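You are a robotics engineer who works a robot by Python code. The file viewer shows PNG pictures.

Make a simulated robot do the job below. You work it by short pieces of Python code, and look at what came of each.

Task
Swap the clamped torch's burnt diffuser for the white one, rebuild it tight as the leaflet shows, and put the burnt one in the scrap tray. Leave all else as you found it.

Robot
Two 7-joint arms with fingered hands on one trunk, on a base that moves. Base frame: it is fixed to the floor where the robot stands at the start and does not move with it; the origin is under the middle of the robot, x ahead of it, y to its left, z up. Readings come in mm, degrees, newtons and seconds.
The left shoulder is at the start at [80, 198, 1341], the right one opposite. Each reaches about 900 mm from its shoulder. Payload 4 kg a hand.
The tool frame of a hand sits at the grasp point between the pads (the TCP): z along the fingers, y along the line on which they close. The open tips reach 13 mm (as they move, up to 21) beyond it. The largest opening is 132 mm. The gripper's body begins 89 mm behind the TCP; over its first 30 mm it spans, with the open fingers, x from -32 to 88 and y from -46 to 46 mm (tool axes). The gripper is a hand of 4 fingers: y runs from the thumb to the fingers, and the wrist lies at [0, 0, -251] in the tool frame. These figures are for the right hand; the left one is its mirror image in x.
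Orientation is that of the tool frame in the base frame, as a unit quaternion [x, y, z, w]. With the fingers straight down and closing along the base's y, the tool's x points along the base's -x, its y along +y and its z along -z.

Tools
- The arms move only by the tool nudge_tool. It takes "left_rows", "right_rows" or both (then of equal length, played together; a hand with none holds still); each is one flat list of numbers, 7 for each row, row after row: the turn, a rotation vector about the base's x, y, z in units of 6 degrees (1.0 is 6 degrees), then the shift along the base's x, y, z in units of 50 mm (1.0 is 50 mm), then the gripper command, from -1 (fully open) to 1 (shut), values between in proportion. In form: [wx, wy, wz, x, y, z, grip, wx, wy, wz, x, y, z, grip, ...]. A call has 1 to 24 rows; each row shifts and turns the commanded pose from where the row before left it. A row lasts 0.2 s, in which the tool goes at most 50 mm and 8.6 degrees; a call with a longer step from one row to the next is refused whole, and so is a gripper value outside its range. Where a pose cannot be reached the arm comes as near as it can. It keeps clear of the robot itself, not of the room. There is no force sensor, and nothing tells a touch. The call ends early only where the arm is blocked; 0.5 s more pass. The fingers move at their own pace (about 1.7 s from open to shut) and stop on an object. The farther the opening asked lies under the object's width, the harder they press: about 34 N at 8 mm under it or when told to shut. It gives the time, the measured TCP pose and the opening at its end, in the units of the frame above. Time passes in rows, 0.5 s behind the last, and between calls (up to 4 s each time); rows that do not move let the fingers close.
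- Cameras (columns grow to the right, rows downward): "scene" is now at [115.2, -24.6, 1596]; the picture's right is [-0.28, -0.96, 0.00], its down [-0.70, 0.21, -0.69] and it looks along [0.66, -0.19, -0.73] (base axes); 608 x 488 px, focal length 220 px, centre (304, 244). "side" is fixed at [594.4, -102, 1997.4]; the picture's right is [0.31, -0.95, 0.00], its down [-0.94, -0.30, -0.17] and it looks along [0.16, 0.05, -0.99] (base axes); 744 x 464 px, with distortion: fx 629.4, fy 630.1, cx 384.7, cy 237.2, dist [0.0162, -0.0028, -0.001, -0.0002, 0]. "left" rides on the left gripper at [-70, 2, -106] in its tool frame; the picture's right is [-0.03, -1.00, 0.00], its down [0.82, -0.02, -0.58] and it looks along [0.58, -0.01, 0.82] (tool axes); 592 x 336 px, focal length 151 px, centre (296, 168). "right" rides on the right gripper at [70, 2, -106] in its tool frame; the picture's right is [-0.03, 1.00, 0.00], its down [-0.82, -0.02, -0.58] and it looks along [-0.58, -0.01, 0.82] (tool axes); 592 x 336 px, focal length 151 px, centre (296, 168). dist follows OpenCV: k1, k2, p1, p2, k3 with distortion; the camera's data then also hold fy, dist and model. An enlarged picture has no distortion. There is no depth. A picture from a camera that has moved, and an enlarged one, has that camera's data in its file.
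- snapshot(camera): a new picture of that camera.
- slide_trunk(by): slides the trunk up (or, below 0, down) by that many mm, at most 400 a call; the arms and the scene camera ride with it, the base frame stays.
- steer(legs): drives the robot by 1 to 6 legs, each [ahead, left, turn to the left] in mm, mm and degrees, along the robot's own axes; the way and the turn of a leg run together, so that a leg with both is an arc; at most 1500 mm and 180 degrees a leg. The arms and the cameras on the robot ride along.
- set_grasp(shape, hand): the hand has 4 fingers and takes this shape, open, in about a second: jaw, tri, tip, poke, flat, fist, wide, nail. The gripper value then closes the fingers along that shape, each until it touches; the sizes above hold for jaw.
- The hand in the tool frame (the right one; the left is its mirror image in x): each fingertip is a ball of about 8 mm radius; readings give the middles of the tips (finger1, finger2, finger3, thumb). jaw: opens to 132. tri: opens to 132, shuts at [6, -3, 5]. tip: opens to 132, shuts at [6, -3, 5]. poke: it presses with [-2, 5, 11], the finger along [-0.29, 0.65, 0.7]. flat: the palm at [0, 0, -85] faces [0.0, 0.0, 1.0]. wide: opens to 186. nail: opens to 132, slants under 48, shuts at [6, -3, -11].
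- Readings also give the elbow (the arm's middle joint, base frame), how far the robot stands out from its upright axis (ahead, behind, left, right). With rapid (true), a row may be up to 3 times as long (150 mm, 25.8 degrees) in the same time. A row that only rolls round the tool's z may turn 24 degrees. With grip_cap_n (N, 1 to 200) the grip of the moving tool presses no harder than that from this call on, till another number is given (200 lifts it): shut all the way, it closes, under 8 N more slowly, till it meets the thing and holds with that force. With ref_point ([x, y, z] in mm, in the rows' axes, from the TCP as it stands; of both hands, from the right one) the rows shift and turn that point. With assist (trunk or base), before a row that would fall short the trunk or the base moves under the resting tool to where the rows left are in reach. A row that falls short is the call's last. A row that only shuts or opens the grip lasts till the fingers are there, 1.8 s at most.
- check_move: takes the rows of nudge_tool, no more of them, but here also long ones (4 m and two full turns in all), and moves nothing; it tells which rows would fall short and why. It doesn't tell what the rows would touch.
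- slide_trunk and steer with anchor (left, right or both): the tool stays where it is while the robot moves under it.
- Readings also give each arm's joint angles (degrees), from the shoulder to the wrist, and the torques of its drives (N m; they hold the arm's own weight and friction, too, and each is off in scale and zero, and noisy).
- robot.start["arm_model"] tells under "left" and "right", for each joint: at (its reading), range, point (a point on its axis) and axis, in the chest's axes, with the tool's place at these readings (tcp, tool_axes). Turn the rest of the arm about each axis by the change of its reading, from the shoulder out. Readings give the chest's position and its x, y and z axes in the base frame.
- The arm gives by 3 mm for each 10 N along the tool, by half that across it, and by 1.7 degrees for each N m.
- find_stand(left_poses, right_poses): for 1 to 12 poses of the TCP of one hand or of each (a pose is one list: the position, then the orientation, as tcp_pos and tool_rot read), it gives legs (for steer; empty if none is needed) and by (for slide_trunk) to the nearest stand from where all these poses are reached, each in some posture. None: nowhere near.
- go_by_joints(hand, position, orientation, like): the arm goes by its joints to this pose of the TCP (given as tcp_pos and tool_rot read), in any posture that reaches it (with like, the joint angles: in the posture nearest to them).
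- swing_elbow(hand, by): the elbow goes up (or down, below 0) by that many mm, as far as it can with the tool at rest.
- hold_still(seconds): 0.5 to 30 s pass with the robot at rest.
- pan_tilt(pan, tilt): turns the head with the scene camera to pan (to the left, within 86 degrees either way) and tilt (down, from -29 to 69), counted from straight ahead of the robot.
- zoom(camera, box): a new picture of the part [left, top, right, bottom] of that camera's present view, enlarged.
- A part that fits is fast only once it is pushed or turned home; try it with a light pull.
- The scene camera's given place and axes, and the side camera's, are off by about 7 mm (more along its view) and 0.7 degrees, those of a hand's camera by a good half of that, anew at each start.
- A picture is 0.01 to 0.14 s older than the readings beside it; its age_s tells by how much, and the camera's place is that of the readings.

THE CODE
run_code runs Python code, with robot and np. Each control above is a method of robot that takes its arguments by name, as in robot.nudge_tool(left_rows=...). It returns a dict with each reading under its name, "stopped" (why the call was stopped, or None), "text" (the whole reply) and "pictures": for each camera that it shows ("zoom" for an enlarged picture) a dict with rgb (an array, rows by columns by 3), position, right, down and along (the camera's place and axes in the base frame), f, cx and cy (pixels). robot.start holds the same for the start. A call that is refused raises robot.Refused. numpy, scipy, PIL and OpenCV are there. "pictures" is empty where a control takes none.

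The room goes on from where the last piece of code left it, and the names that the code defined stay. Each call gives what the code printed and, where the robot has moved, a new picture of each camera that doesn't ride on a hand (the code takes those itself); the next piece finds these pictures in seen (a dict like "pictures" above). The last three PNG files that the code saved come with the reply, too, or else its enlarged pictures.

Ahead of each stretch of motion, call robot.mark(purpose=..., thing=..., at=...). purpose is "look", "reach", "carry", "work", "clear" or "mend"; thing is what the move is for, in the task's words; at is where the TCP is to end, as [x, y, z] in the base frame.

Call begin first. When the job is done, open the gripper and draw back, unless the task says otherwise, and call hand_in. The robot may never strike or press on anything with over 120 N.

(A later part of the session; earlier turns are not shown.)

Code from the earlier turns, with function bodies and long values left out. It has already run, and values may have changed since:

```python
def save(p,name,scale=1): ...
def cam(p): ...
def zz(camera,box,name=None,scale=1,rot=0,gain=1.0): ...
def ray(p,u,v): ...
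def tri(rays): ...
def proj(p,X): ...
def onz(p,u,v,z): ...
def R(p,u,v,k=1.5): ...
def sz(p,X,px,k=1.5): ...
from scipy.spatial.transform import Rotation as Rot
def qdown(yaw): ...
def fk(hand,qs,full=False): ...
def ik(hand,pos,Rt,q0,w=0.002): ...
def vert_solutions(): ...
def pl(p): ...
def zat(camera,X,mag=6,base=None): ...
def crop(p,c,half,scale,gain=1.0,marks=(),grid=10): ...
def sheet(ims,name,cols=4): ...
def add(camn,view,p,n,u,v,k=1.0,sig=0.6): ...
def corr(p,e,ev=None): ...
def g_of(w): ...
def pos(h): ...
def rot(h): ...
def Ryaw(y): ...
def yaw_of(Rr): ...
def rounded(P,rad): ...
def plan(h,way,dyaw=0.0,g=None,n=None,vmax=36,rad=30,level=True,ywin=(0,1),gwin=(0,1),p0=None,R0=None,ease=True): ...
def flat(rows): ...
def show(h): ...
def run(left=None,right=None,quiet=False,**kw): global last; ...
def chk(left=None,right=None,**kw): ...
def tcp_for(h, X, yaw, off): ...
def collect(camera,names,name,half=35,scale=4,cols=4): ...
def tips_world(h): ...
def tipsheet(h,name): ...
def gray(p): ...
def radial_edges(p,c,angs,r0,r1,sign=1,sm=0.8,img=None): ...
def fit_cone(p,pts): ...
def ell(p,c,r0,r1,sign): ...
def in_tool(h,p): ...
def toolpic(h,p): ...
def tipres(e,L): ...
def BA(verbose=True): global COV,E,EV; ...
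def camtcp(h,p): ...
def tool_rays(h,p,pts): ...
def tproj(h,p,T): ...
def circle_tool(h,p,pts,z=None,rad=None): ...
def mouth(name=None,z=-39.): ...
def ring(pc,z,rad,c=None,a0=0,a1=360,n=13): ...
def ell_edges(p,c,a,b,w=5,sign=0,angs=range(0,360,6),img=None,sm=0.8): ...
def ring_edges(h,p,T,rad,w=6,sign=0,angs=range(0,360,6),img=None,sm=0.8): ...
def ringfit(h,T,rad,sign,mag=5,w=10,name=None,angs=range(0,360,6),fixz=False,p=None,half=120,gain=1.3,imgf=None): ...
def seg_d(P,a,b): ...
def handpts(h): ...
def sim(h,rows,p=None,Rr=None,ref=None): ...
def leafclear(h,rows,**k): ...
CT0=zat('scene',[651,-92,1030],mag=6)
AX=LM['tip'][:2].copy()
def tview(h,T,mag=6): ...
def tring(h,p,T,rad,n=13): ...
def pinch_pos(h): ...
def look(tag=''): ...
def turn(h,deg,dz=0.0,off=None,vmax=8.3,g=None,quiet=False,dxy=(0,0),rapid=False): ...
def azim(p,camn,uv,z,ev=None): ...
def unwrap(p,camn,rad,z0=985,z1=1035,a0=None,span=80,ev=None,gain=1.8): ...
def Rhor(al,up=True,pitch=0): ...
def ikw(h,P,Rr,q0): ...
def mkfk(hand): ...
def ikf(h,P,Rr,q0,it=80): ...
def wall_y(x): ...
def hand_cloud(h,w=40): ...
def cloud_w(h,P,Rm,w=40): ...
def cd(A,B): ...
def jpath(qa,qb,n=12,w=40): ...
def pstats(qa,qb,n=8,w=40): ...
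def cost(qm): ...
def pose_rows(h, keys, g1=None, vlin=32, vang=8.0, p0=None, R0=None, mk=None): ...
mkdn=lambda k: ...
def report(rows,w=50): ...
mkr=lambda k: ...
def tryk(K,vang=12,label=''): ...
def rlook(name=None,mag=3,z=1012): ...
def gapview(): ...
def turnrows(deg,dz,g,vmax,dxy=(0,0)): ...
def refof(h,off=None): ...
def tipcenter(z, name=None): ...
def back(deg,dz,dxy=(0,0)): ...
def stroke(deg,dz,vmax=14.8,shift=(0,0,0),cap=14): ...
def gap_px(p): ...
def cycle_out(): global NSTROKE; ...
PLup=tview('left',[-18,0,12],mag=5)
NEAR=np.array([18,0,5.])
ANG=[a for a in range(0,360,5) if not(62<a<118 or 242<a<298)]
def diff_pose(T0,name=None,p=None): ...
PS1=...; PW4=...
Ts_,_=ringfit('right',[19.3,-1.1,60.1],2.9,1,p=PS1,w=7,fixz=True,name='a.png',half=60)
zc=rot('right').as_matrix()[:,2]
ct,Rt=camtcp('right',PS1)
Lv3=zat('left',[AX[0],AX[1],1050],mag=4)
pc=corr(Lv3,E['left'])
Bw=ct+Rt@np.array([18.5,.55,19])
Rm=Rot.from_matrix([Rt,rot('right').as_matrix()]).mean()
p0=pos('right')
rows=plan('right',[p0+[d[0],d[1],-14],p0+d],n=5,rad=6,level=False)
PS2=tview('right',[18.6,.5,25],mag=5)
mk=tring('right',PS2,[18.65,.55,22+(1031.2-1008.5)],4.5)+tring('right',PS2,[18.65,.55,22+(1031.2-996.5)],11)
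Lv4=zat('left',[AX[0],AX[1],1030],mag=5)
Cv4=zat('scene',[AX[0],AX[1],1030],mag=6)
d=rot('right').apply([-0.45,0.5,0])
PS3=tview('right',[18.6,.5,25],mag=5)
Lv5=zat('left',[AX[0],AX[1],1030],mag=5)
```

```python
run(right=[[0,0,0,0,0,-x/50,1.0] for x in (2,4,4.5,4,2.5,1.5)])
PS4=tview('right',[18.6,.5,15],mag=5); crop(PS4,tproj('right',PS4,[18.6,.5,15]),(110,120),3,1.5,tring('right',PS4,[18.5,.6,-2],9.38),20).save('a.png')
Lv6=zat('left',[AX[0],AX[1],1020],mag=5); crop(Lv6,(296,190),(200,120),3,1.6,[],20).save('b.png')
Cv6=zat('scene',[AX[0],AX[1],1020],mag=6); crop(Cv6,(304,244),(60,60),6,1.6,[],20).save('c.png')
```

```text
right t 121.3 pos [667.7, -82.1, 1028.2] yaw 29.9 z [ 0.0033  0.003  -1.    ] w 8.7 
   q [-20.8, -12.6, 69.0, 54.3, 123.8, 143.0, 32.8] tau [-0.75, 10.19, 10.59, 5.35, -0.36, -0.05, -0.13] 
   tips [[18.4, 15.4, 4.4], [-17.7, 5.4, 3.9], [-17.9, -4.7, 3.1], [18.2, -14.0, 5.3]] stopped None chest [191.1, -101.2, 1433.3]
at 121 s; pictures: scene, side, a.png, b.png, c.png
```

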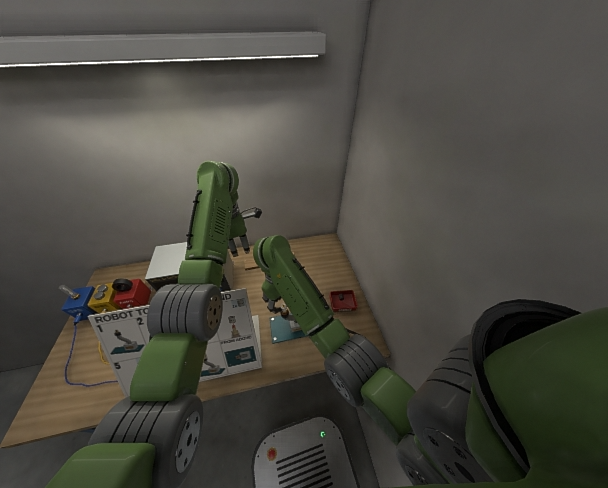

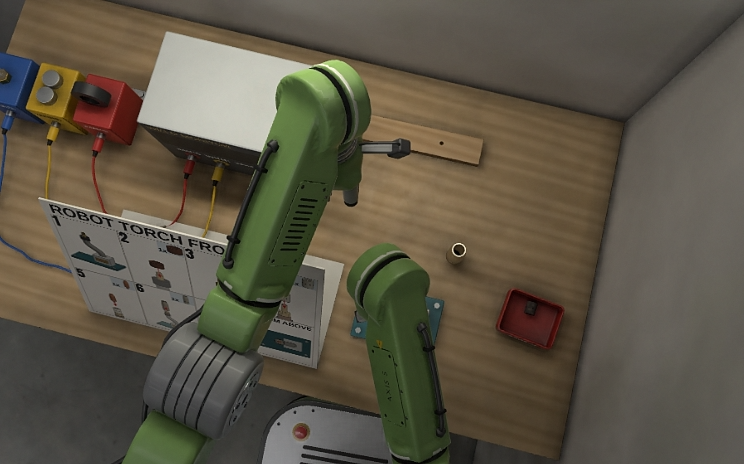

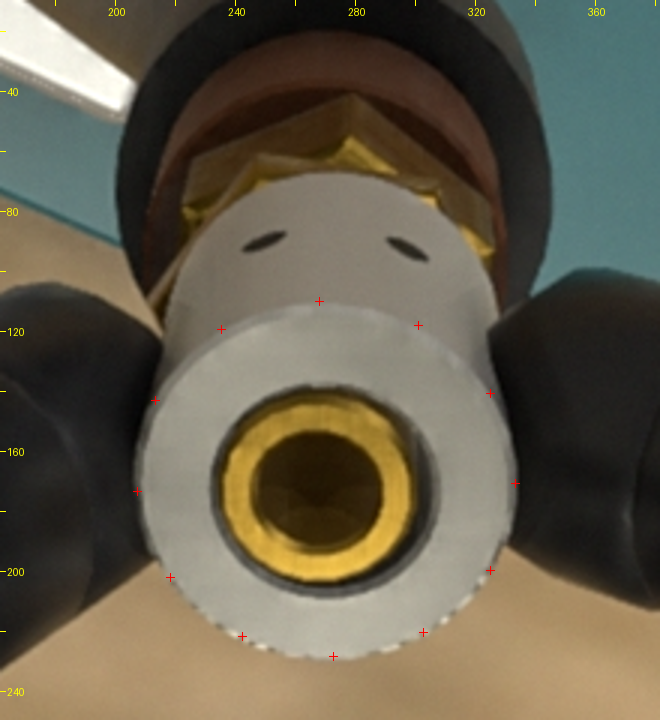

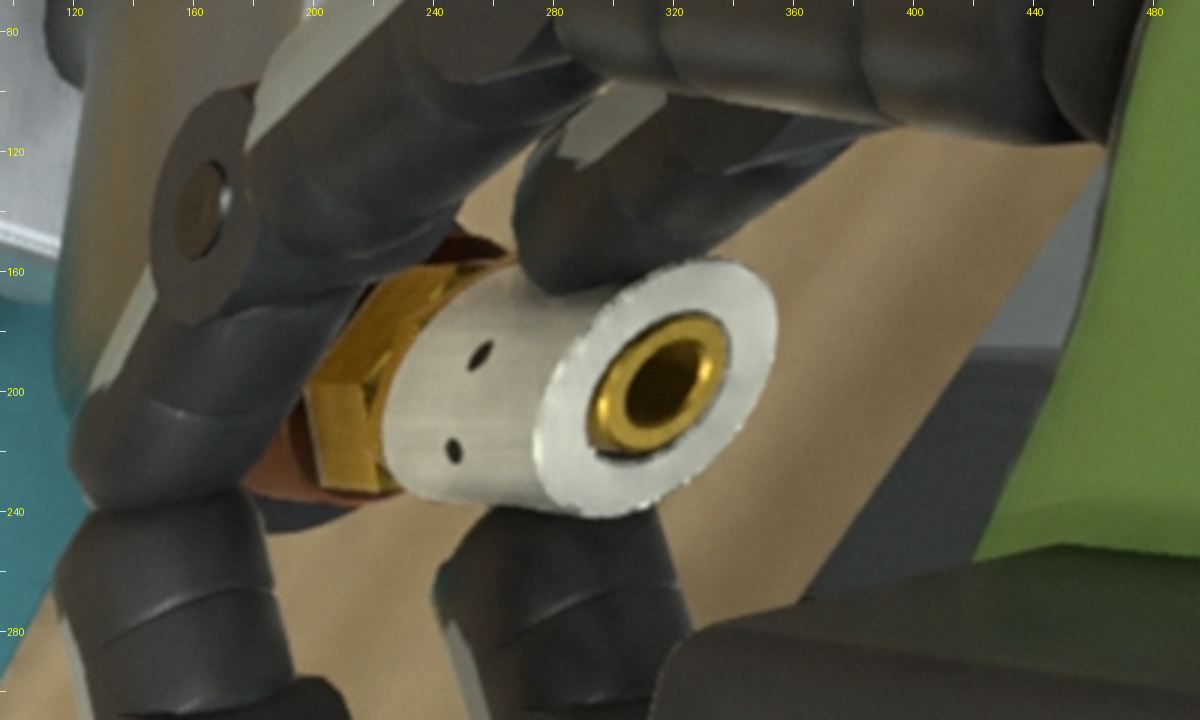

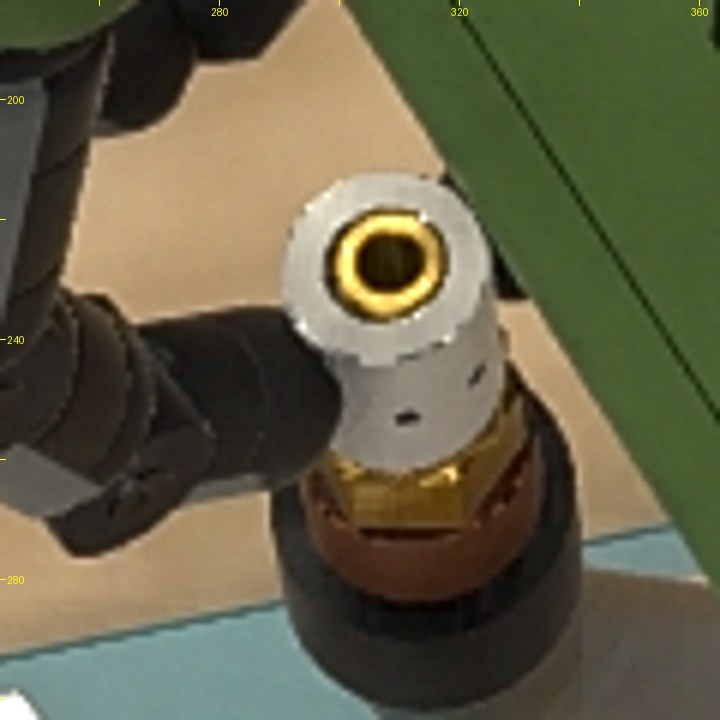

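```python
robot.mark(purpose='reach',thing="tip holder's hexagon",at=[float(x) for x in tcp_for('right',[AX[0],AX[1],1002],21,NEAR)])
g32=g_of(32); d=rot('right').apply([0.9,0.1,0])
w=np.array([.12,.25,.3,.22,.11])
rows=[[0,0,0,0,0,0,g32]]+[[0,0,-9*x/6,d[0]*x/50,d[1]*x/50,-19.6*x/50,g32] for x in w]
run(right=rows,ref_point=refof('right'))
def hexview(T=(18,0,0)):
    p=tview('right',T,mag=4); return p,crop(p,tproj('right',p,T),(110,120),3,1.6,[tproj('right',p,[18,0,5]),tproj('right',p,[18,0,-24.2])],20)
ph0,im0=hexview(); im0.save('a.png')
Ts_,_=ringfit('right',[18,0,-24.2],3.0,1,mag=5,w=8,fixz=True)
Lv7=zat('left',[AX[0],AX[1],1010],mag=5); crop(Lv7,(296,190),(200,120),3,1.6,[],20).save('b.png')
```

```text
right t 124.0 pos [666.8, -85.3, 1005.4] yaw 21.1 z [ 0.0043 -0.0012 -1.    ] w 30.6 
   q [-20.6, -12.6, 65.1, 56.0, 126.9, 138.5, 44.6] tau [-1.05, 10.35, 12.12, 6.82, -0.2, 0.03, -0.08] 
   tips [[17.9, 23.0, 6.4], [-18.3, 24.4, 4.9], [-18.2, -24.1, 3.7], [17.7, -23.2, 5.3]] stopped None chest [191.9, -102.9, 1432.3]
ring in tool [ 16.66   0.25 -24.2 ] r 3.23 sd 0.154 camtcp [ 666.9  -84.7 1007.2]
at 124 s; pictures: scene, side, a.png, b.png
```

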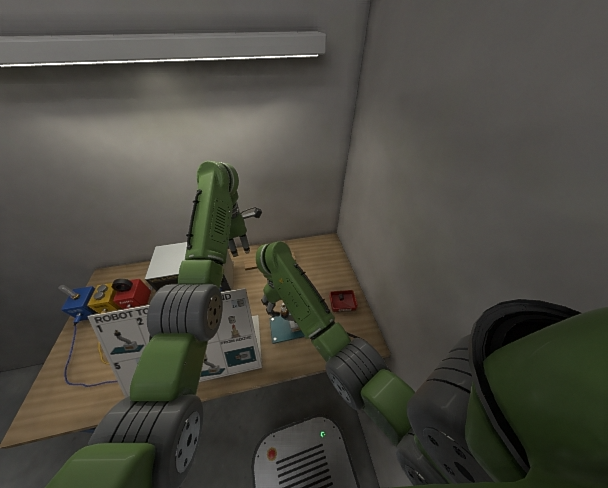

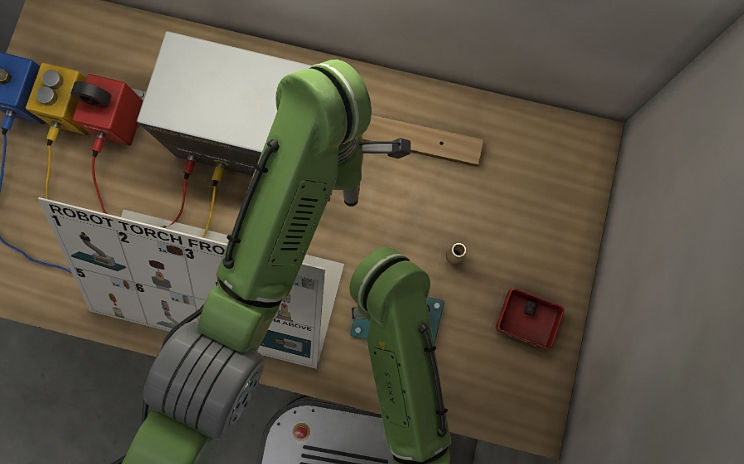

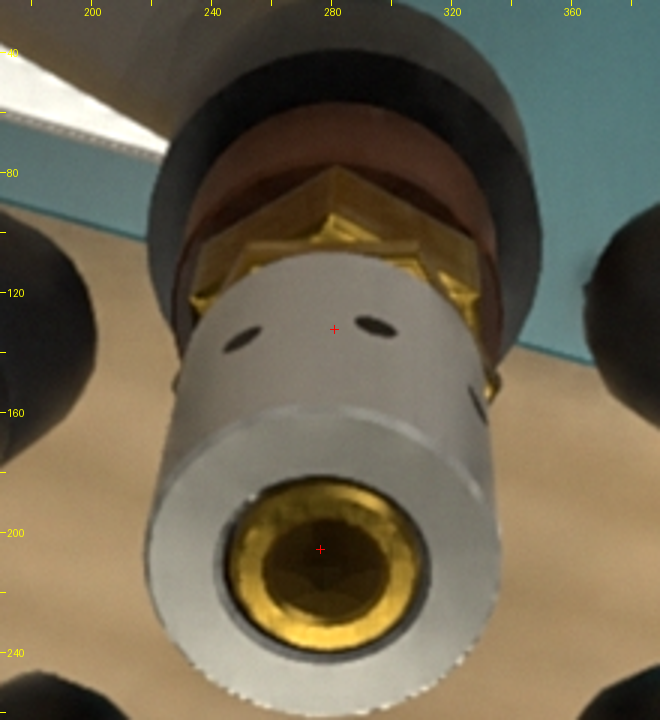

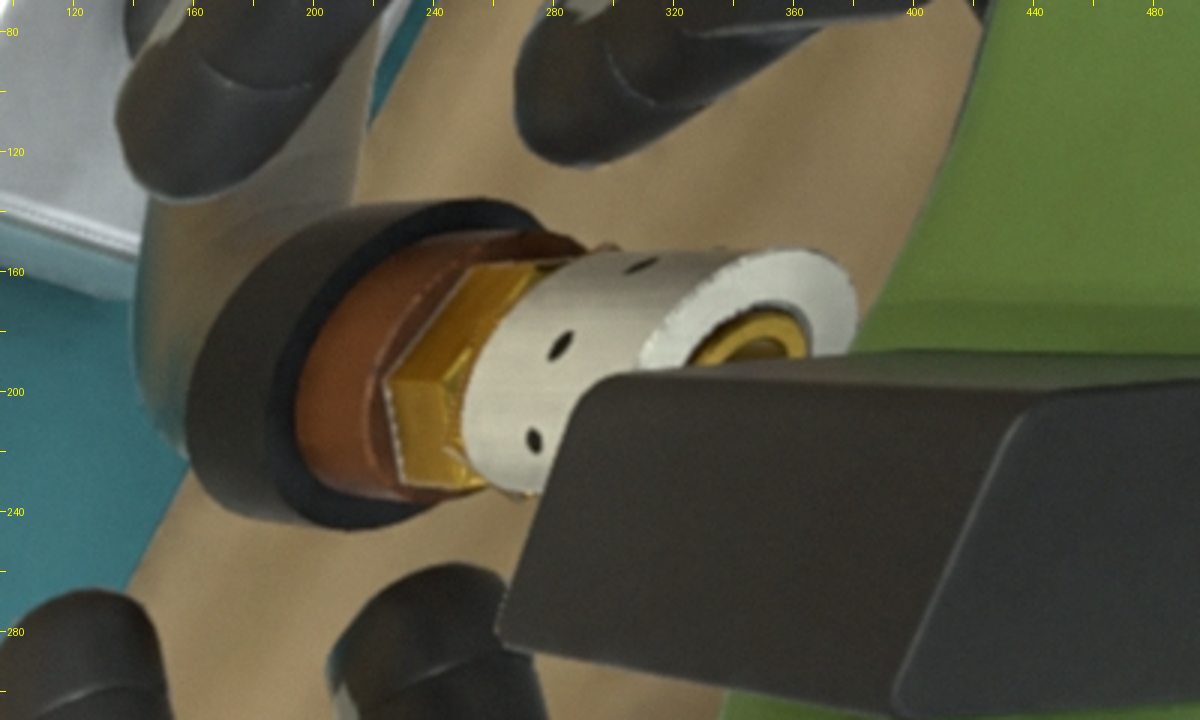

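```python
o,D=tool_rays('right',ph0,[(281,77.5)]); print('front lower vertex',[ (o+D[0]*(z-o[2])/D[0][2]).round(1) for z in (9,10,11)])
robot.mark(purpose='work',thing="tip holder",at=[float(x) for x in tcp_for('right',[AX[0],AX[1],1002],-15,NEAR)])
run(right=[[0,0,0,0,0,0,1.0]]*3+turnrows(-36,0,1.0,5),ref_point=refof('right',[17.6,0.2,0]),grip_cap_n=200)
ph1,im1=hexview(); sheet([im0,im1],'a.png',2)
Lv8=zat('left',[AX[0],AX[1],1010],mag=5); crop(Lv8,(296,190),(200,120),3,1.6,[],20).save('b.png')
Cv8=zat('scene',[AX[0],AX[1],1020],mag=6); sheet([crop(CT0,(307,250),(50,60),6,1.6),crop(Cv8,(307,240),(50,60),6,1.6)],'c.png',2)
```

```text
front lower vertex [array([27.4,  0.3,  9. ]), array([27.1,  0.3, 10. ]), array([26.8,  0.2, 11. ])]
right t 127.3 pos [667.9, -96.6, 1005.8] yaw -14.9 z [-0.0025 -0.0037 -1.    ] w 8.3 
   q [-19.1, -10.6, 59.5, 62.0, 122.7, 144.1, 74.9] tau [-0.22, 9.8, 11.14, 5.71, -0.44, -0.02, 0.02] 
   tips [[18.1, 12.6, 4.1], [-17.8, 5.1, 4.1], [-18.0, -5.1, 4.4], [18.0, -13.9, 4.6]] stopped None chest [191.5, -102.8, 1432.4]
at 127 s; pictures: scene, side, a.png, b.png, c.png
```

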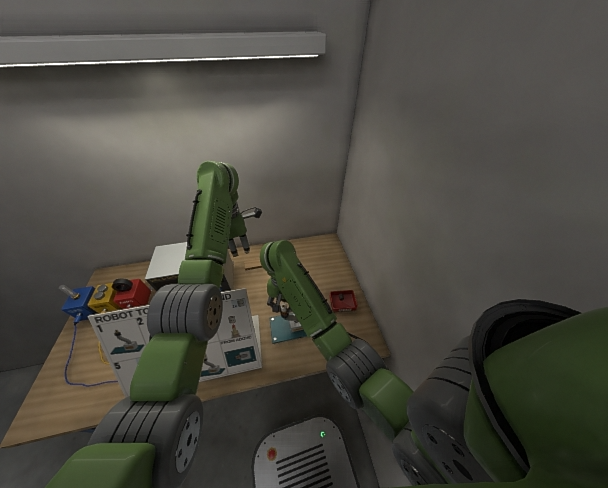

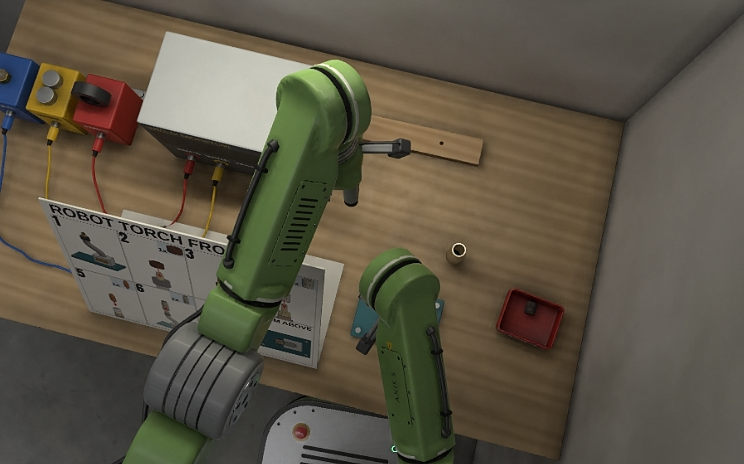

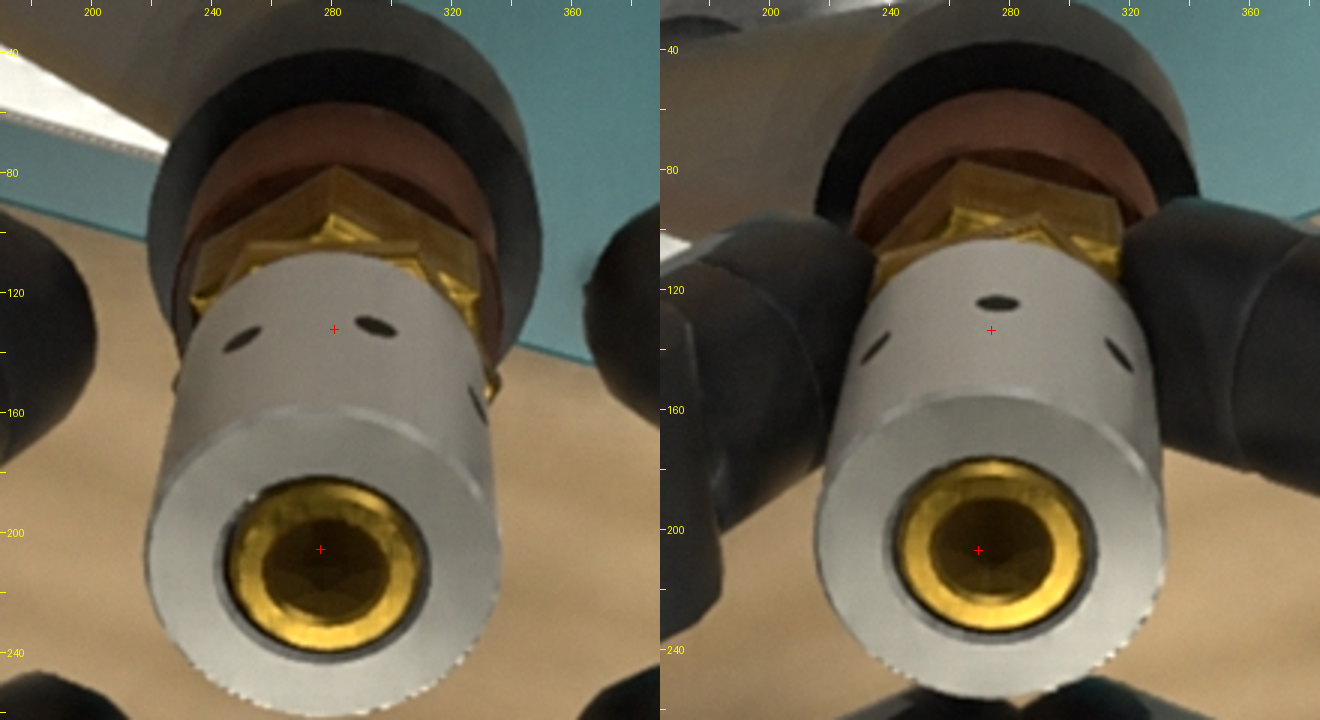

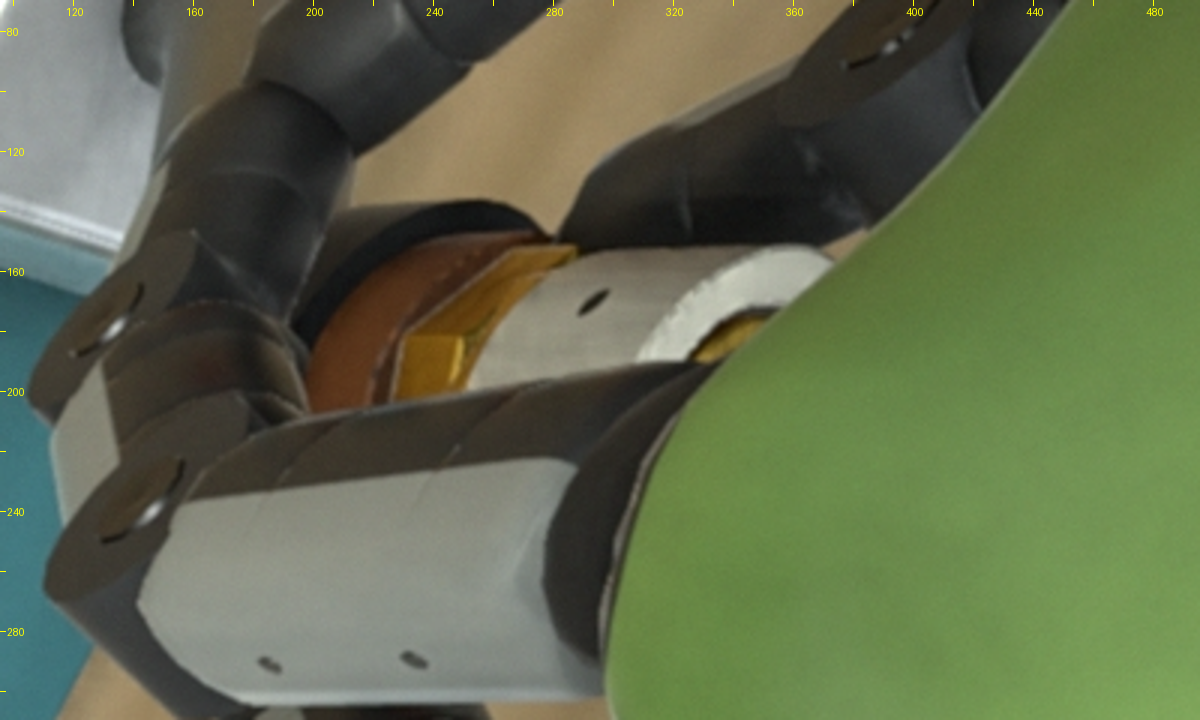

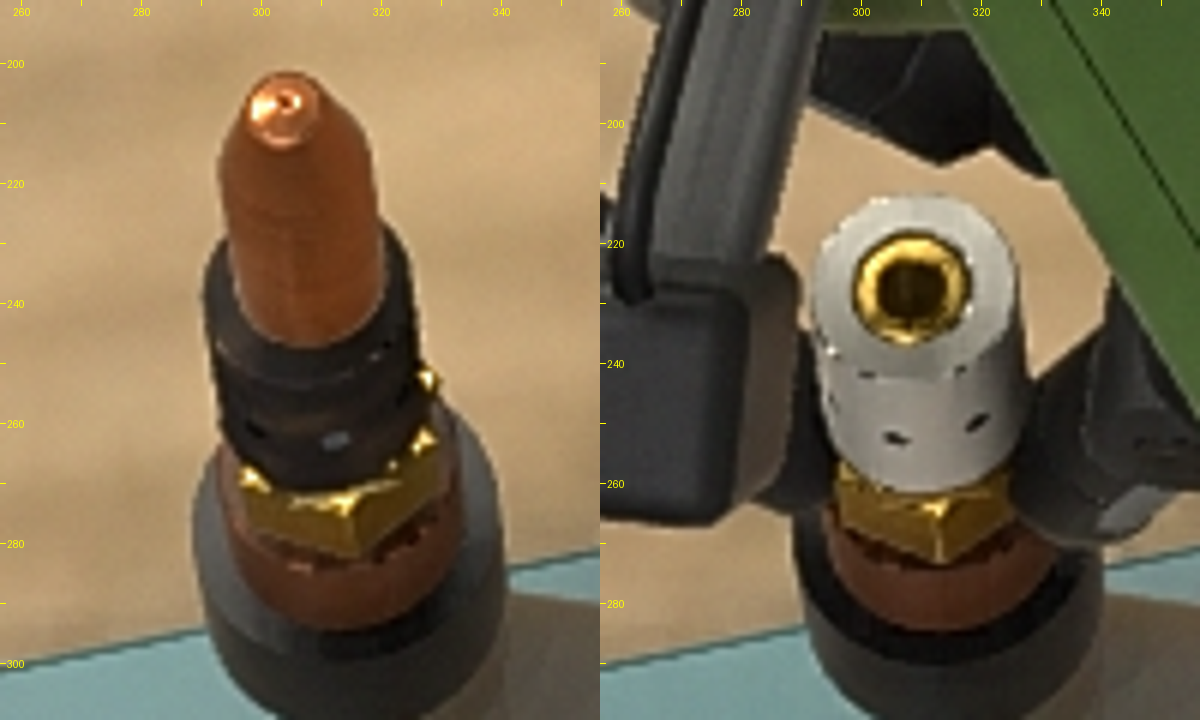

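```python
run(right=turnrows(-15,0,1.0,5),ref_point=refof('right',[17.8,0.4,0]))
ph2,im2=hexview(); sheet([im1,im2],'a.png',2)
Cv9=zat('scene',[AX[0],AX[1],1020],mag=6); sheet([crop(Cv8,(307,240),(50,60),6,1.6),crop(Cv9,(307,240),(50,60),6,1.6)],'b.png',2)
```

```text
right t 128.6 pos [665.8, -99.4, 1006.2] yaw -29.4 z [-0.0034  0.003  -1.    ] w 8.0 
   q [-18.6, -10.3, 57.1, 65.2, 121.2, 146.3, 87.2] tau [-0.92, 9.49, 10.22, 6.31, -0.17, 0.03, 0.24] 
   tips [[18.1, 12.6, 4.1], [-17.8, 5.1, 4.1], [-18.3, -4.4, 4.3], [17.2, -13.3, 4.9]] stopped None chest [190.4, -102.2, 1432.7]
at 129 s; pictures: scene, side, a.png, b.png
```

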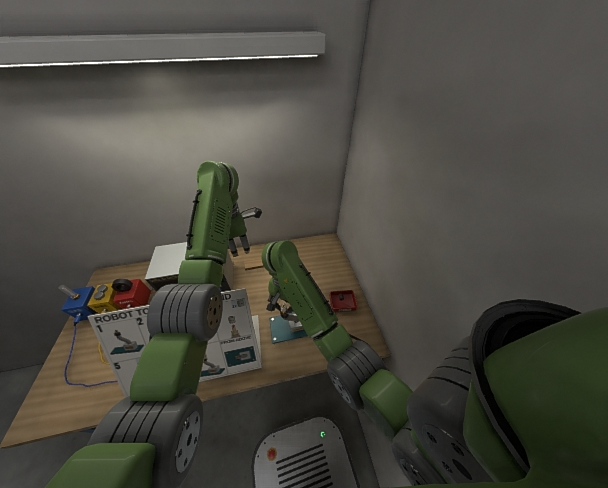

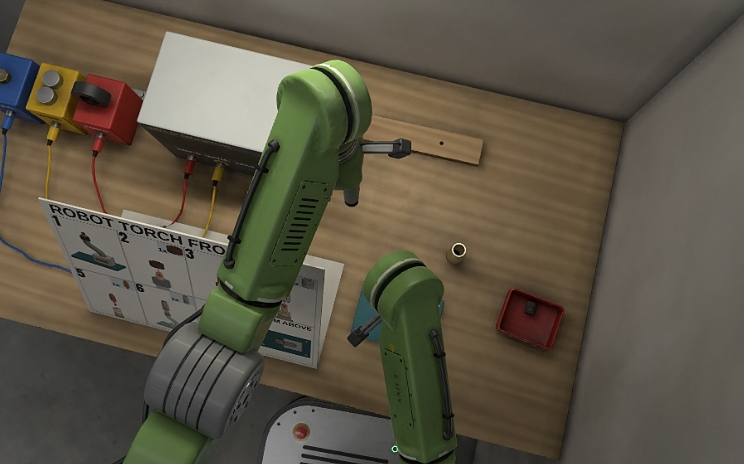

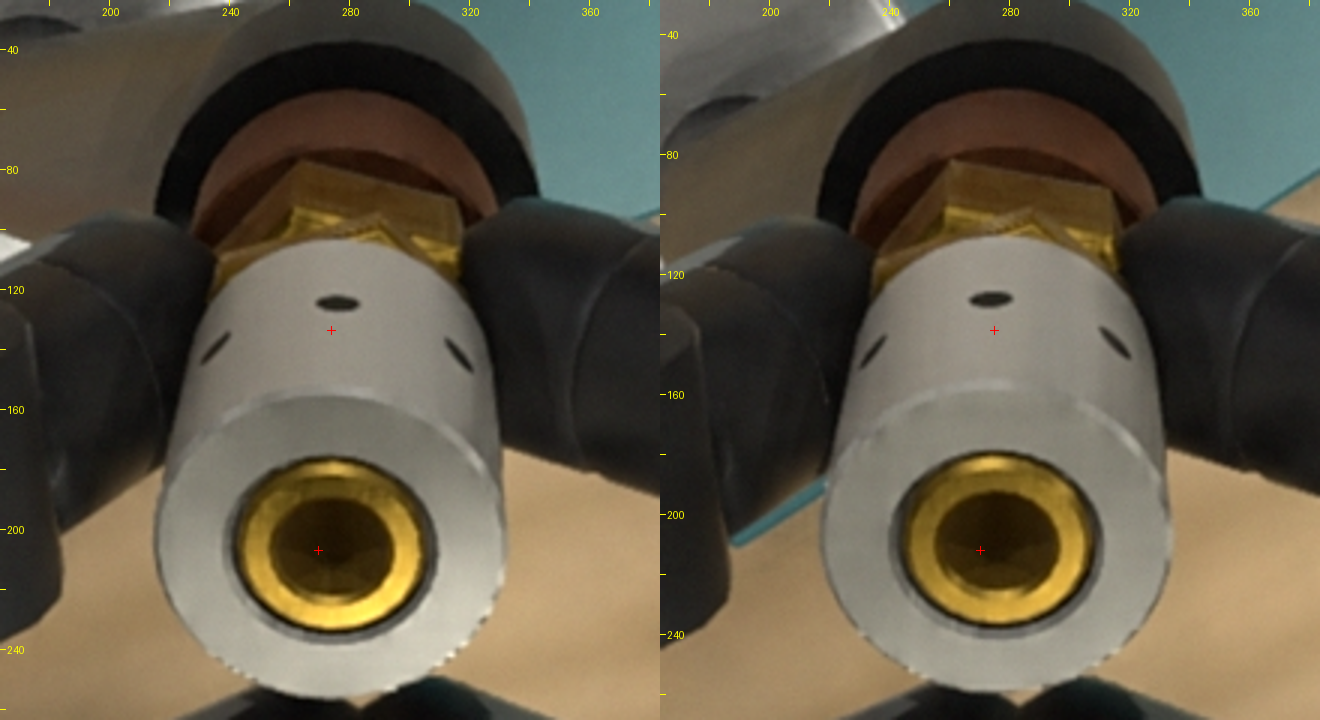

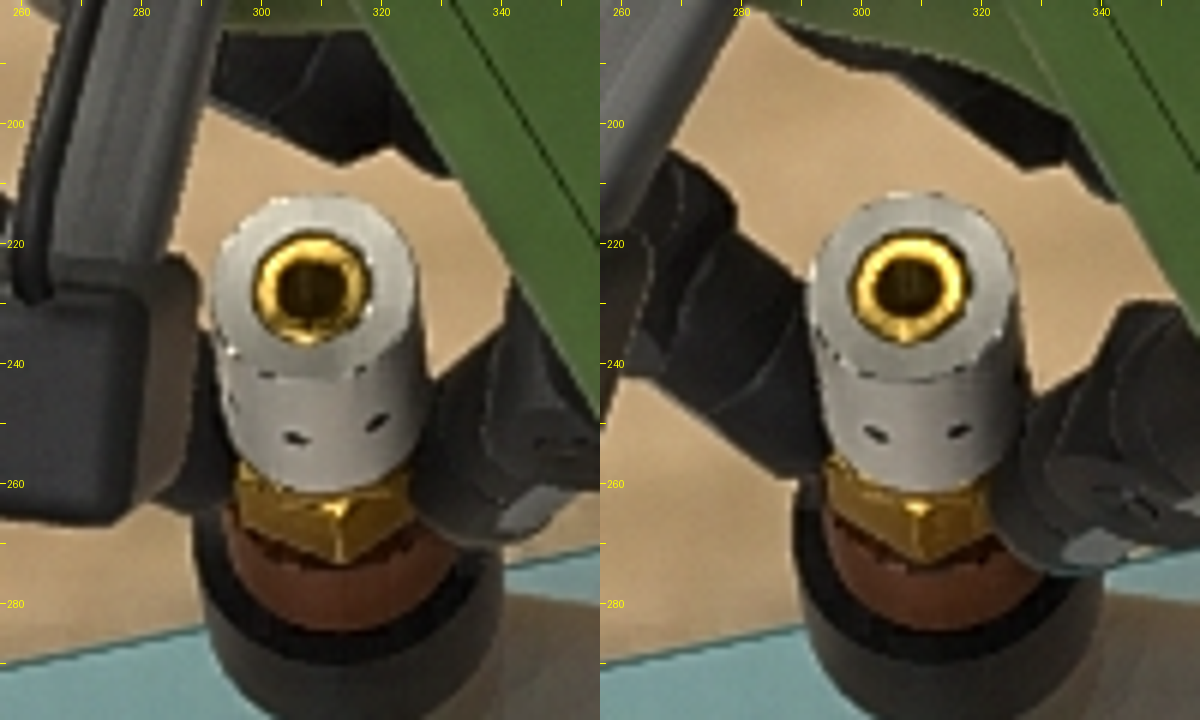

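```python
run(right=turnrows(-12,0,1.0,4),ref_point=refof('right',[18,0.4,0]))
ph3,im3=hexview(); sheet([im2,im3],'a.png',2)
Cv10=zat('scene',[AX[0],AX[1],1020],mag=6); sheet([crop(Cv9,(307,240),(50,60),6,1.6),crop(Cv10,(307,240),(50,60),6,1.6)],'b.png',2)
```

```text
right t 129.9 pos [664.4, -103.7, 1006.6] yaw -41.5 z [-0.0023  0.0052 -1.    ] w 8.1 
   q [-18.1, -10.2, 55.0, 68.2, 119.9, 148.3, 97.5] tau [-0.56, 10.11, 10.25, 5.82, -0.53, 0.02, 0.26] 
   tips [[18.1, 12.6, 4.1], [-17.8, 5.1, 4.1], [-18.3, -4.4, 4.3], [17.2, -13.3, 4.9]] stopped None chest [192.0, -101.1, 1432.3]
at 130 s; pictures: scene, side, a.png, b.png
```

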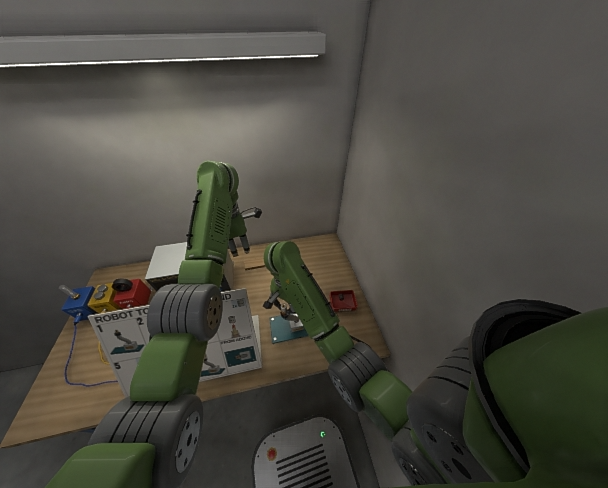

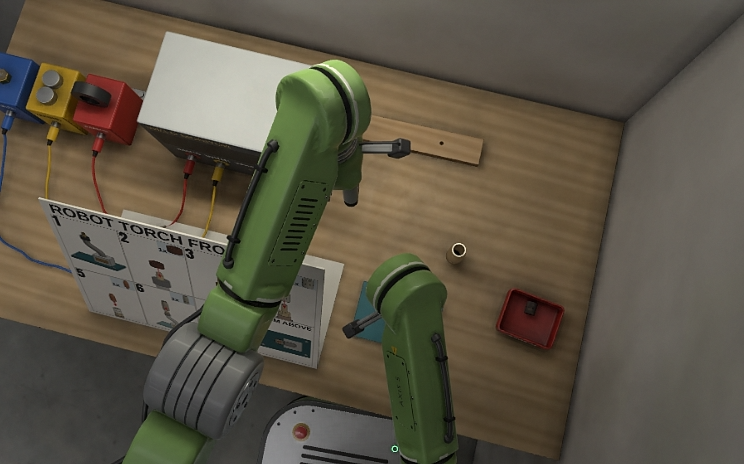

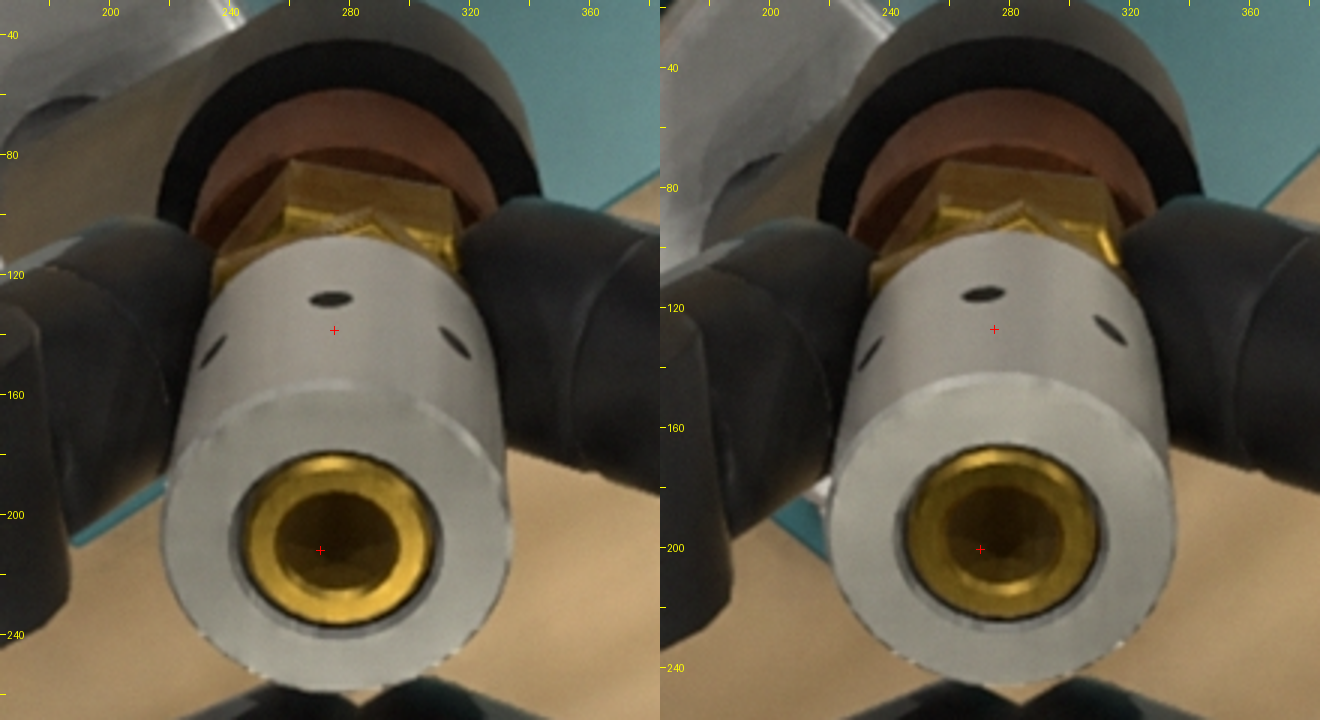

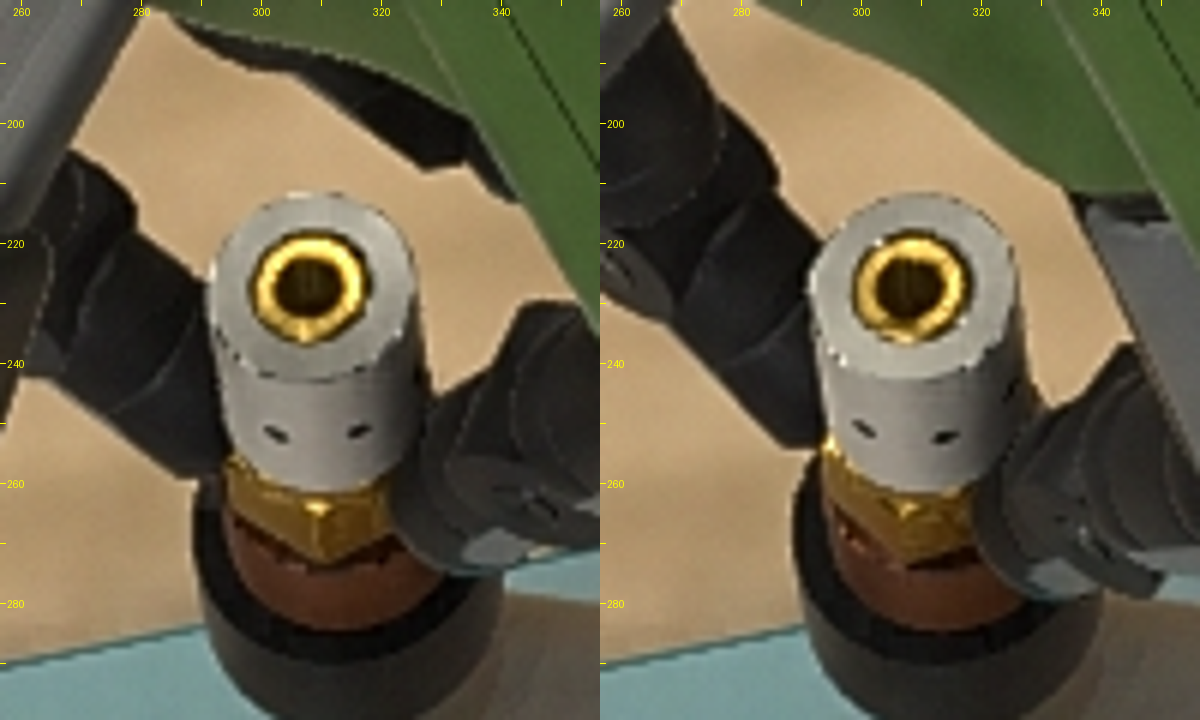

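```python
rows=turnrows(-16,0,1.0,4); ref=refof('right',[18,0.4,0]); print(leafclear('right',rows,ref=ref))
run(right=rows,ref_point=ref)
ph4,im4=hexview(); sheet([im3,im4],'a.png',2)
Cv11=zat('scene',[AX[0],AX[1],1020],mag=6); sheet([crop(Cv10,(307,240),(50,60),6,1.6),crop(Cv11,(307,240),(50,60),6,1.6)],'b.png',2)
```

```text
[56, 51, 47, 43, 42]
right t 131.4 pos [660.4, -110.1, 1008.2] yaw -57.6 z [ 0.0091  0.0041 -0.9999] w 7.9 
   q [-18.0, -10.0, 52.1, 72.3, 117.6, 150.5, 111.4] tau [-3.45, 8.71, 8.9, 4.71, 1.29, 1.45, 0.16] 
   tips [[18.1, 12.6, 4.1], [-17.8, 5.1, 4.1], [-18.3, -4.4, 4.3], [17.2, -13.3, 4.9]] stopped None chest [192.6, -103.1, 1433.2]
at 131 s; pictures: scene, side, a.png, b.png
```

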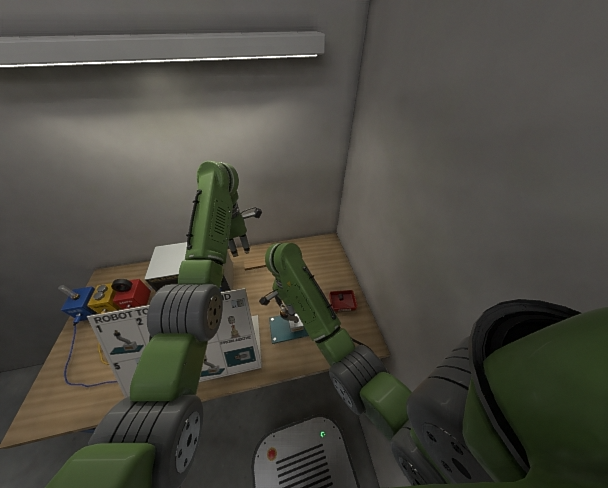

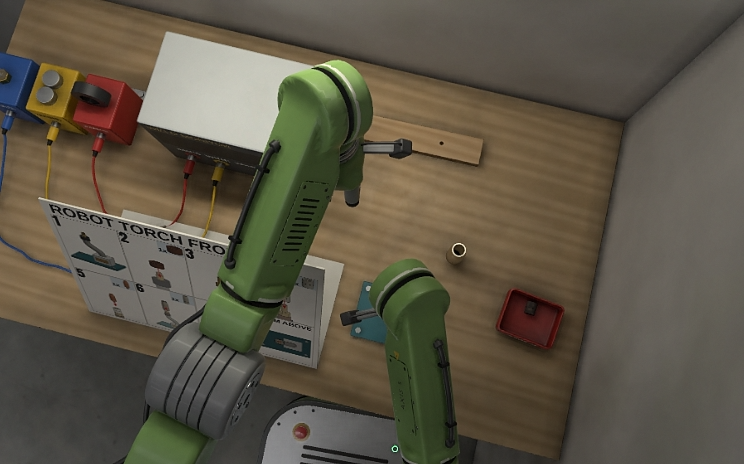

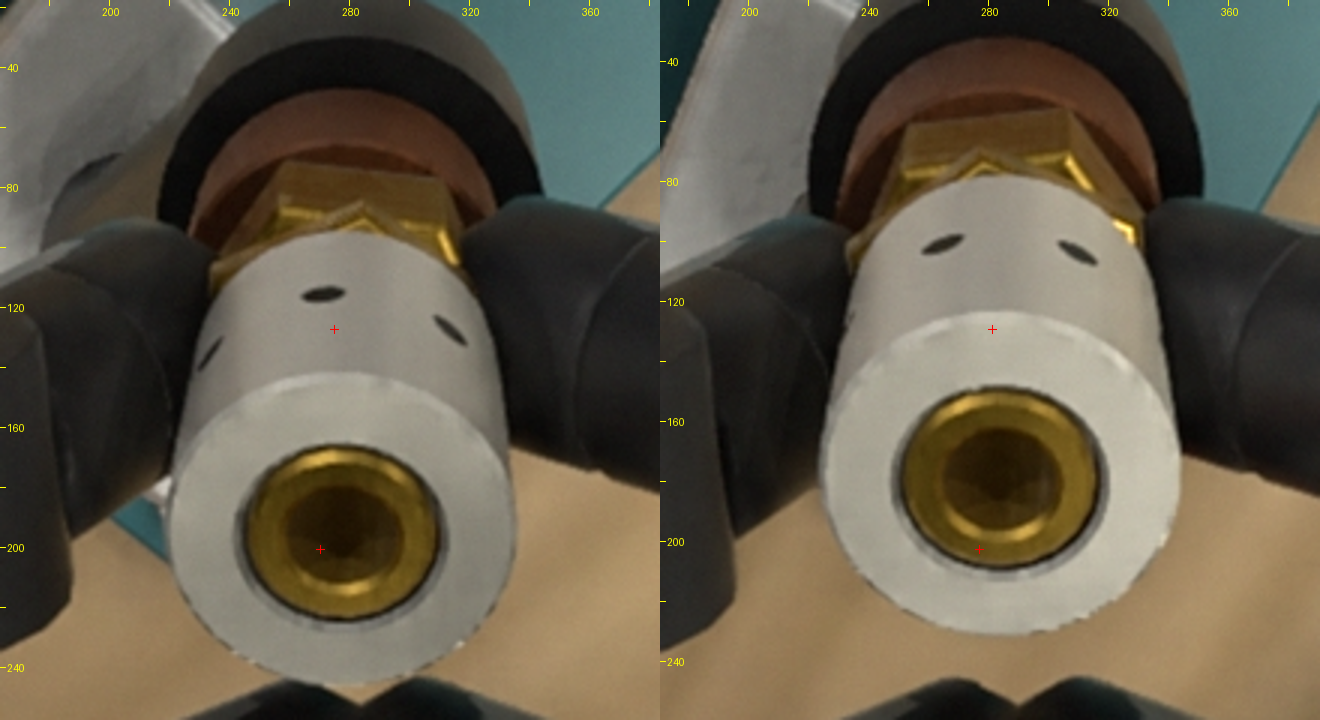

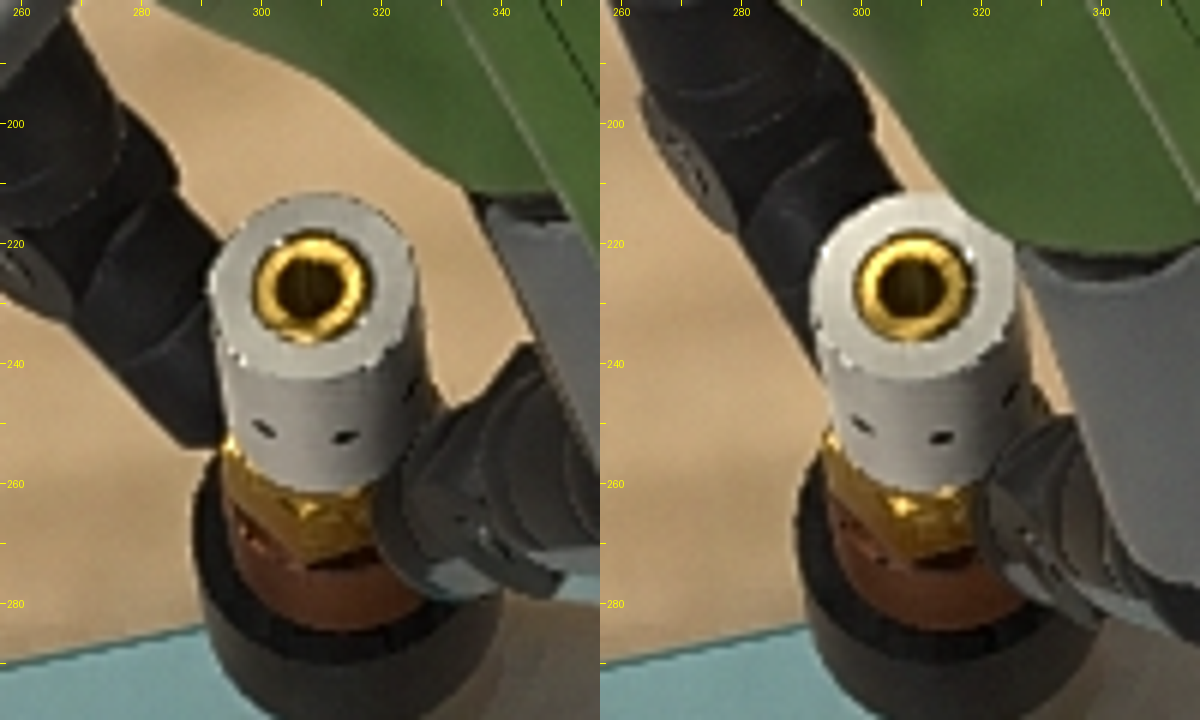

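```python
robot.mark(purpose='clear',thing="tip holder",at=[700,-305,1075])
run(right=[[0,0,0,0,0,0,g_of(38)]])
p0=pos('right'); y0=yaw_of(rot('right'))
rows=plan('right',[[p0[0],p0[1],1085],[700,-305,1075]],dyaw=8-y0,rad=28,vmax=34,ywin=(0.3,1.0)); print(len(rows))
TORCH3=np.array([[AX[0],AX[1],z,10] for z in (1022,1012,1000)])
print([round(cd(cloud_w('right',p,Rr.as_matrix(),38),TORCH3)) for p,Rr in sim('right',rows)],leafclear('right',rows))
t=chk(right=rows)
if 'short' not in t:
    run(right=rows)
    RW1=zat('right',[651,-92,1025],mag=4); save(RW1,'a.png',2)
    PLp=tview('left',[-18,0,12],mag=5); sheet([crop(PLup,tproj('left',PLup,[-18,0,5]),(110,120),3,1.6,[tproj('left',PLup,[-18,0,-11.7])],20),crop(PLp,tproj('left',PLp,[-18,0,5]),(110,120),3,1.6,[tproj('left',PLp,[-18,0,-11.7])],20)],'b.png',2)
```

```text
right t 133.1 pos [660.6, -107.7, 1006.1] yaw -57.9 z [-2.7e-03 -8.0e-04 -1.0e+00] w 38.8 
   q [-18.3, -9.8, 52.2, 71.7, 117.2, 151.0, 111.5] tau [-0.91, 10.15, 11.11, 6.62, -0.14, 0.04, -0.09] 
   tips [[17.1, 26.6, 5.0], [-18.3, 26.7, 4.9], [-17.5, -27.1, 4.9], [17.8, -27.5, 5.0]] stopped None chest [191.4, -102.7, 1432.8]
18
[8, 8, 8, 14, 26, 38, 44, 50, 60, 73, 87, 101, 114, 127, 137, 147, 155, 160] [43, 46, 50, 55, 62, 73, 87, 102, 117, 132, 149, 166, 183, 200, 216, 230, 240, 244]
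every row is in reach
right fingertips at the last pose, as now bent (base frame): [[678.0, -280.0, 1070.0], [714.0, -275.0, 1070.0], [721.0, -328.0, 1070.0], [685.0, -333.0, 1070.0]]
right t 138.0 pos [699.5, -303.4, 1074.8] yaw 7.7 z [-2.e-03 -1.e-04 -1.e+00] w 38.8 
   q [10.5, -23.7, 94.1, 40.3, 123.4, 143.4, 23.4] tau [-0.97, 9.65, 12.32, 6.48, -0.19, 0.02, -0.08] 
   tips [[17.1, 26.6, 5.0], [-18.3, 26.7, 4.9], [-17.5, -27.1, 4.9], [17.8, -27.5, 5.0]] stopped None chest [192.0, -102.6, 1428.9]
at 138 s; pictures: scene, side, a.png, b.png
```

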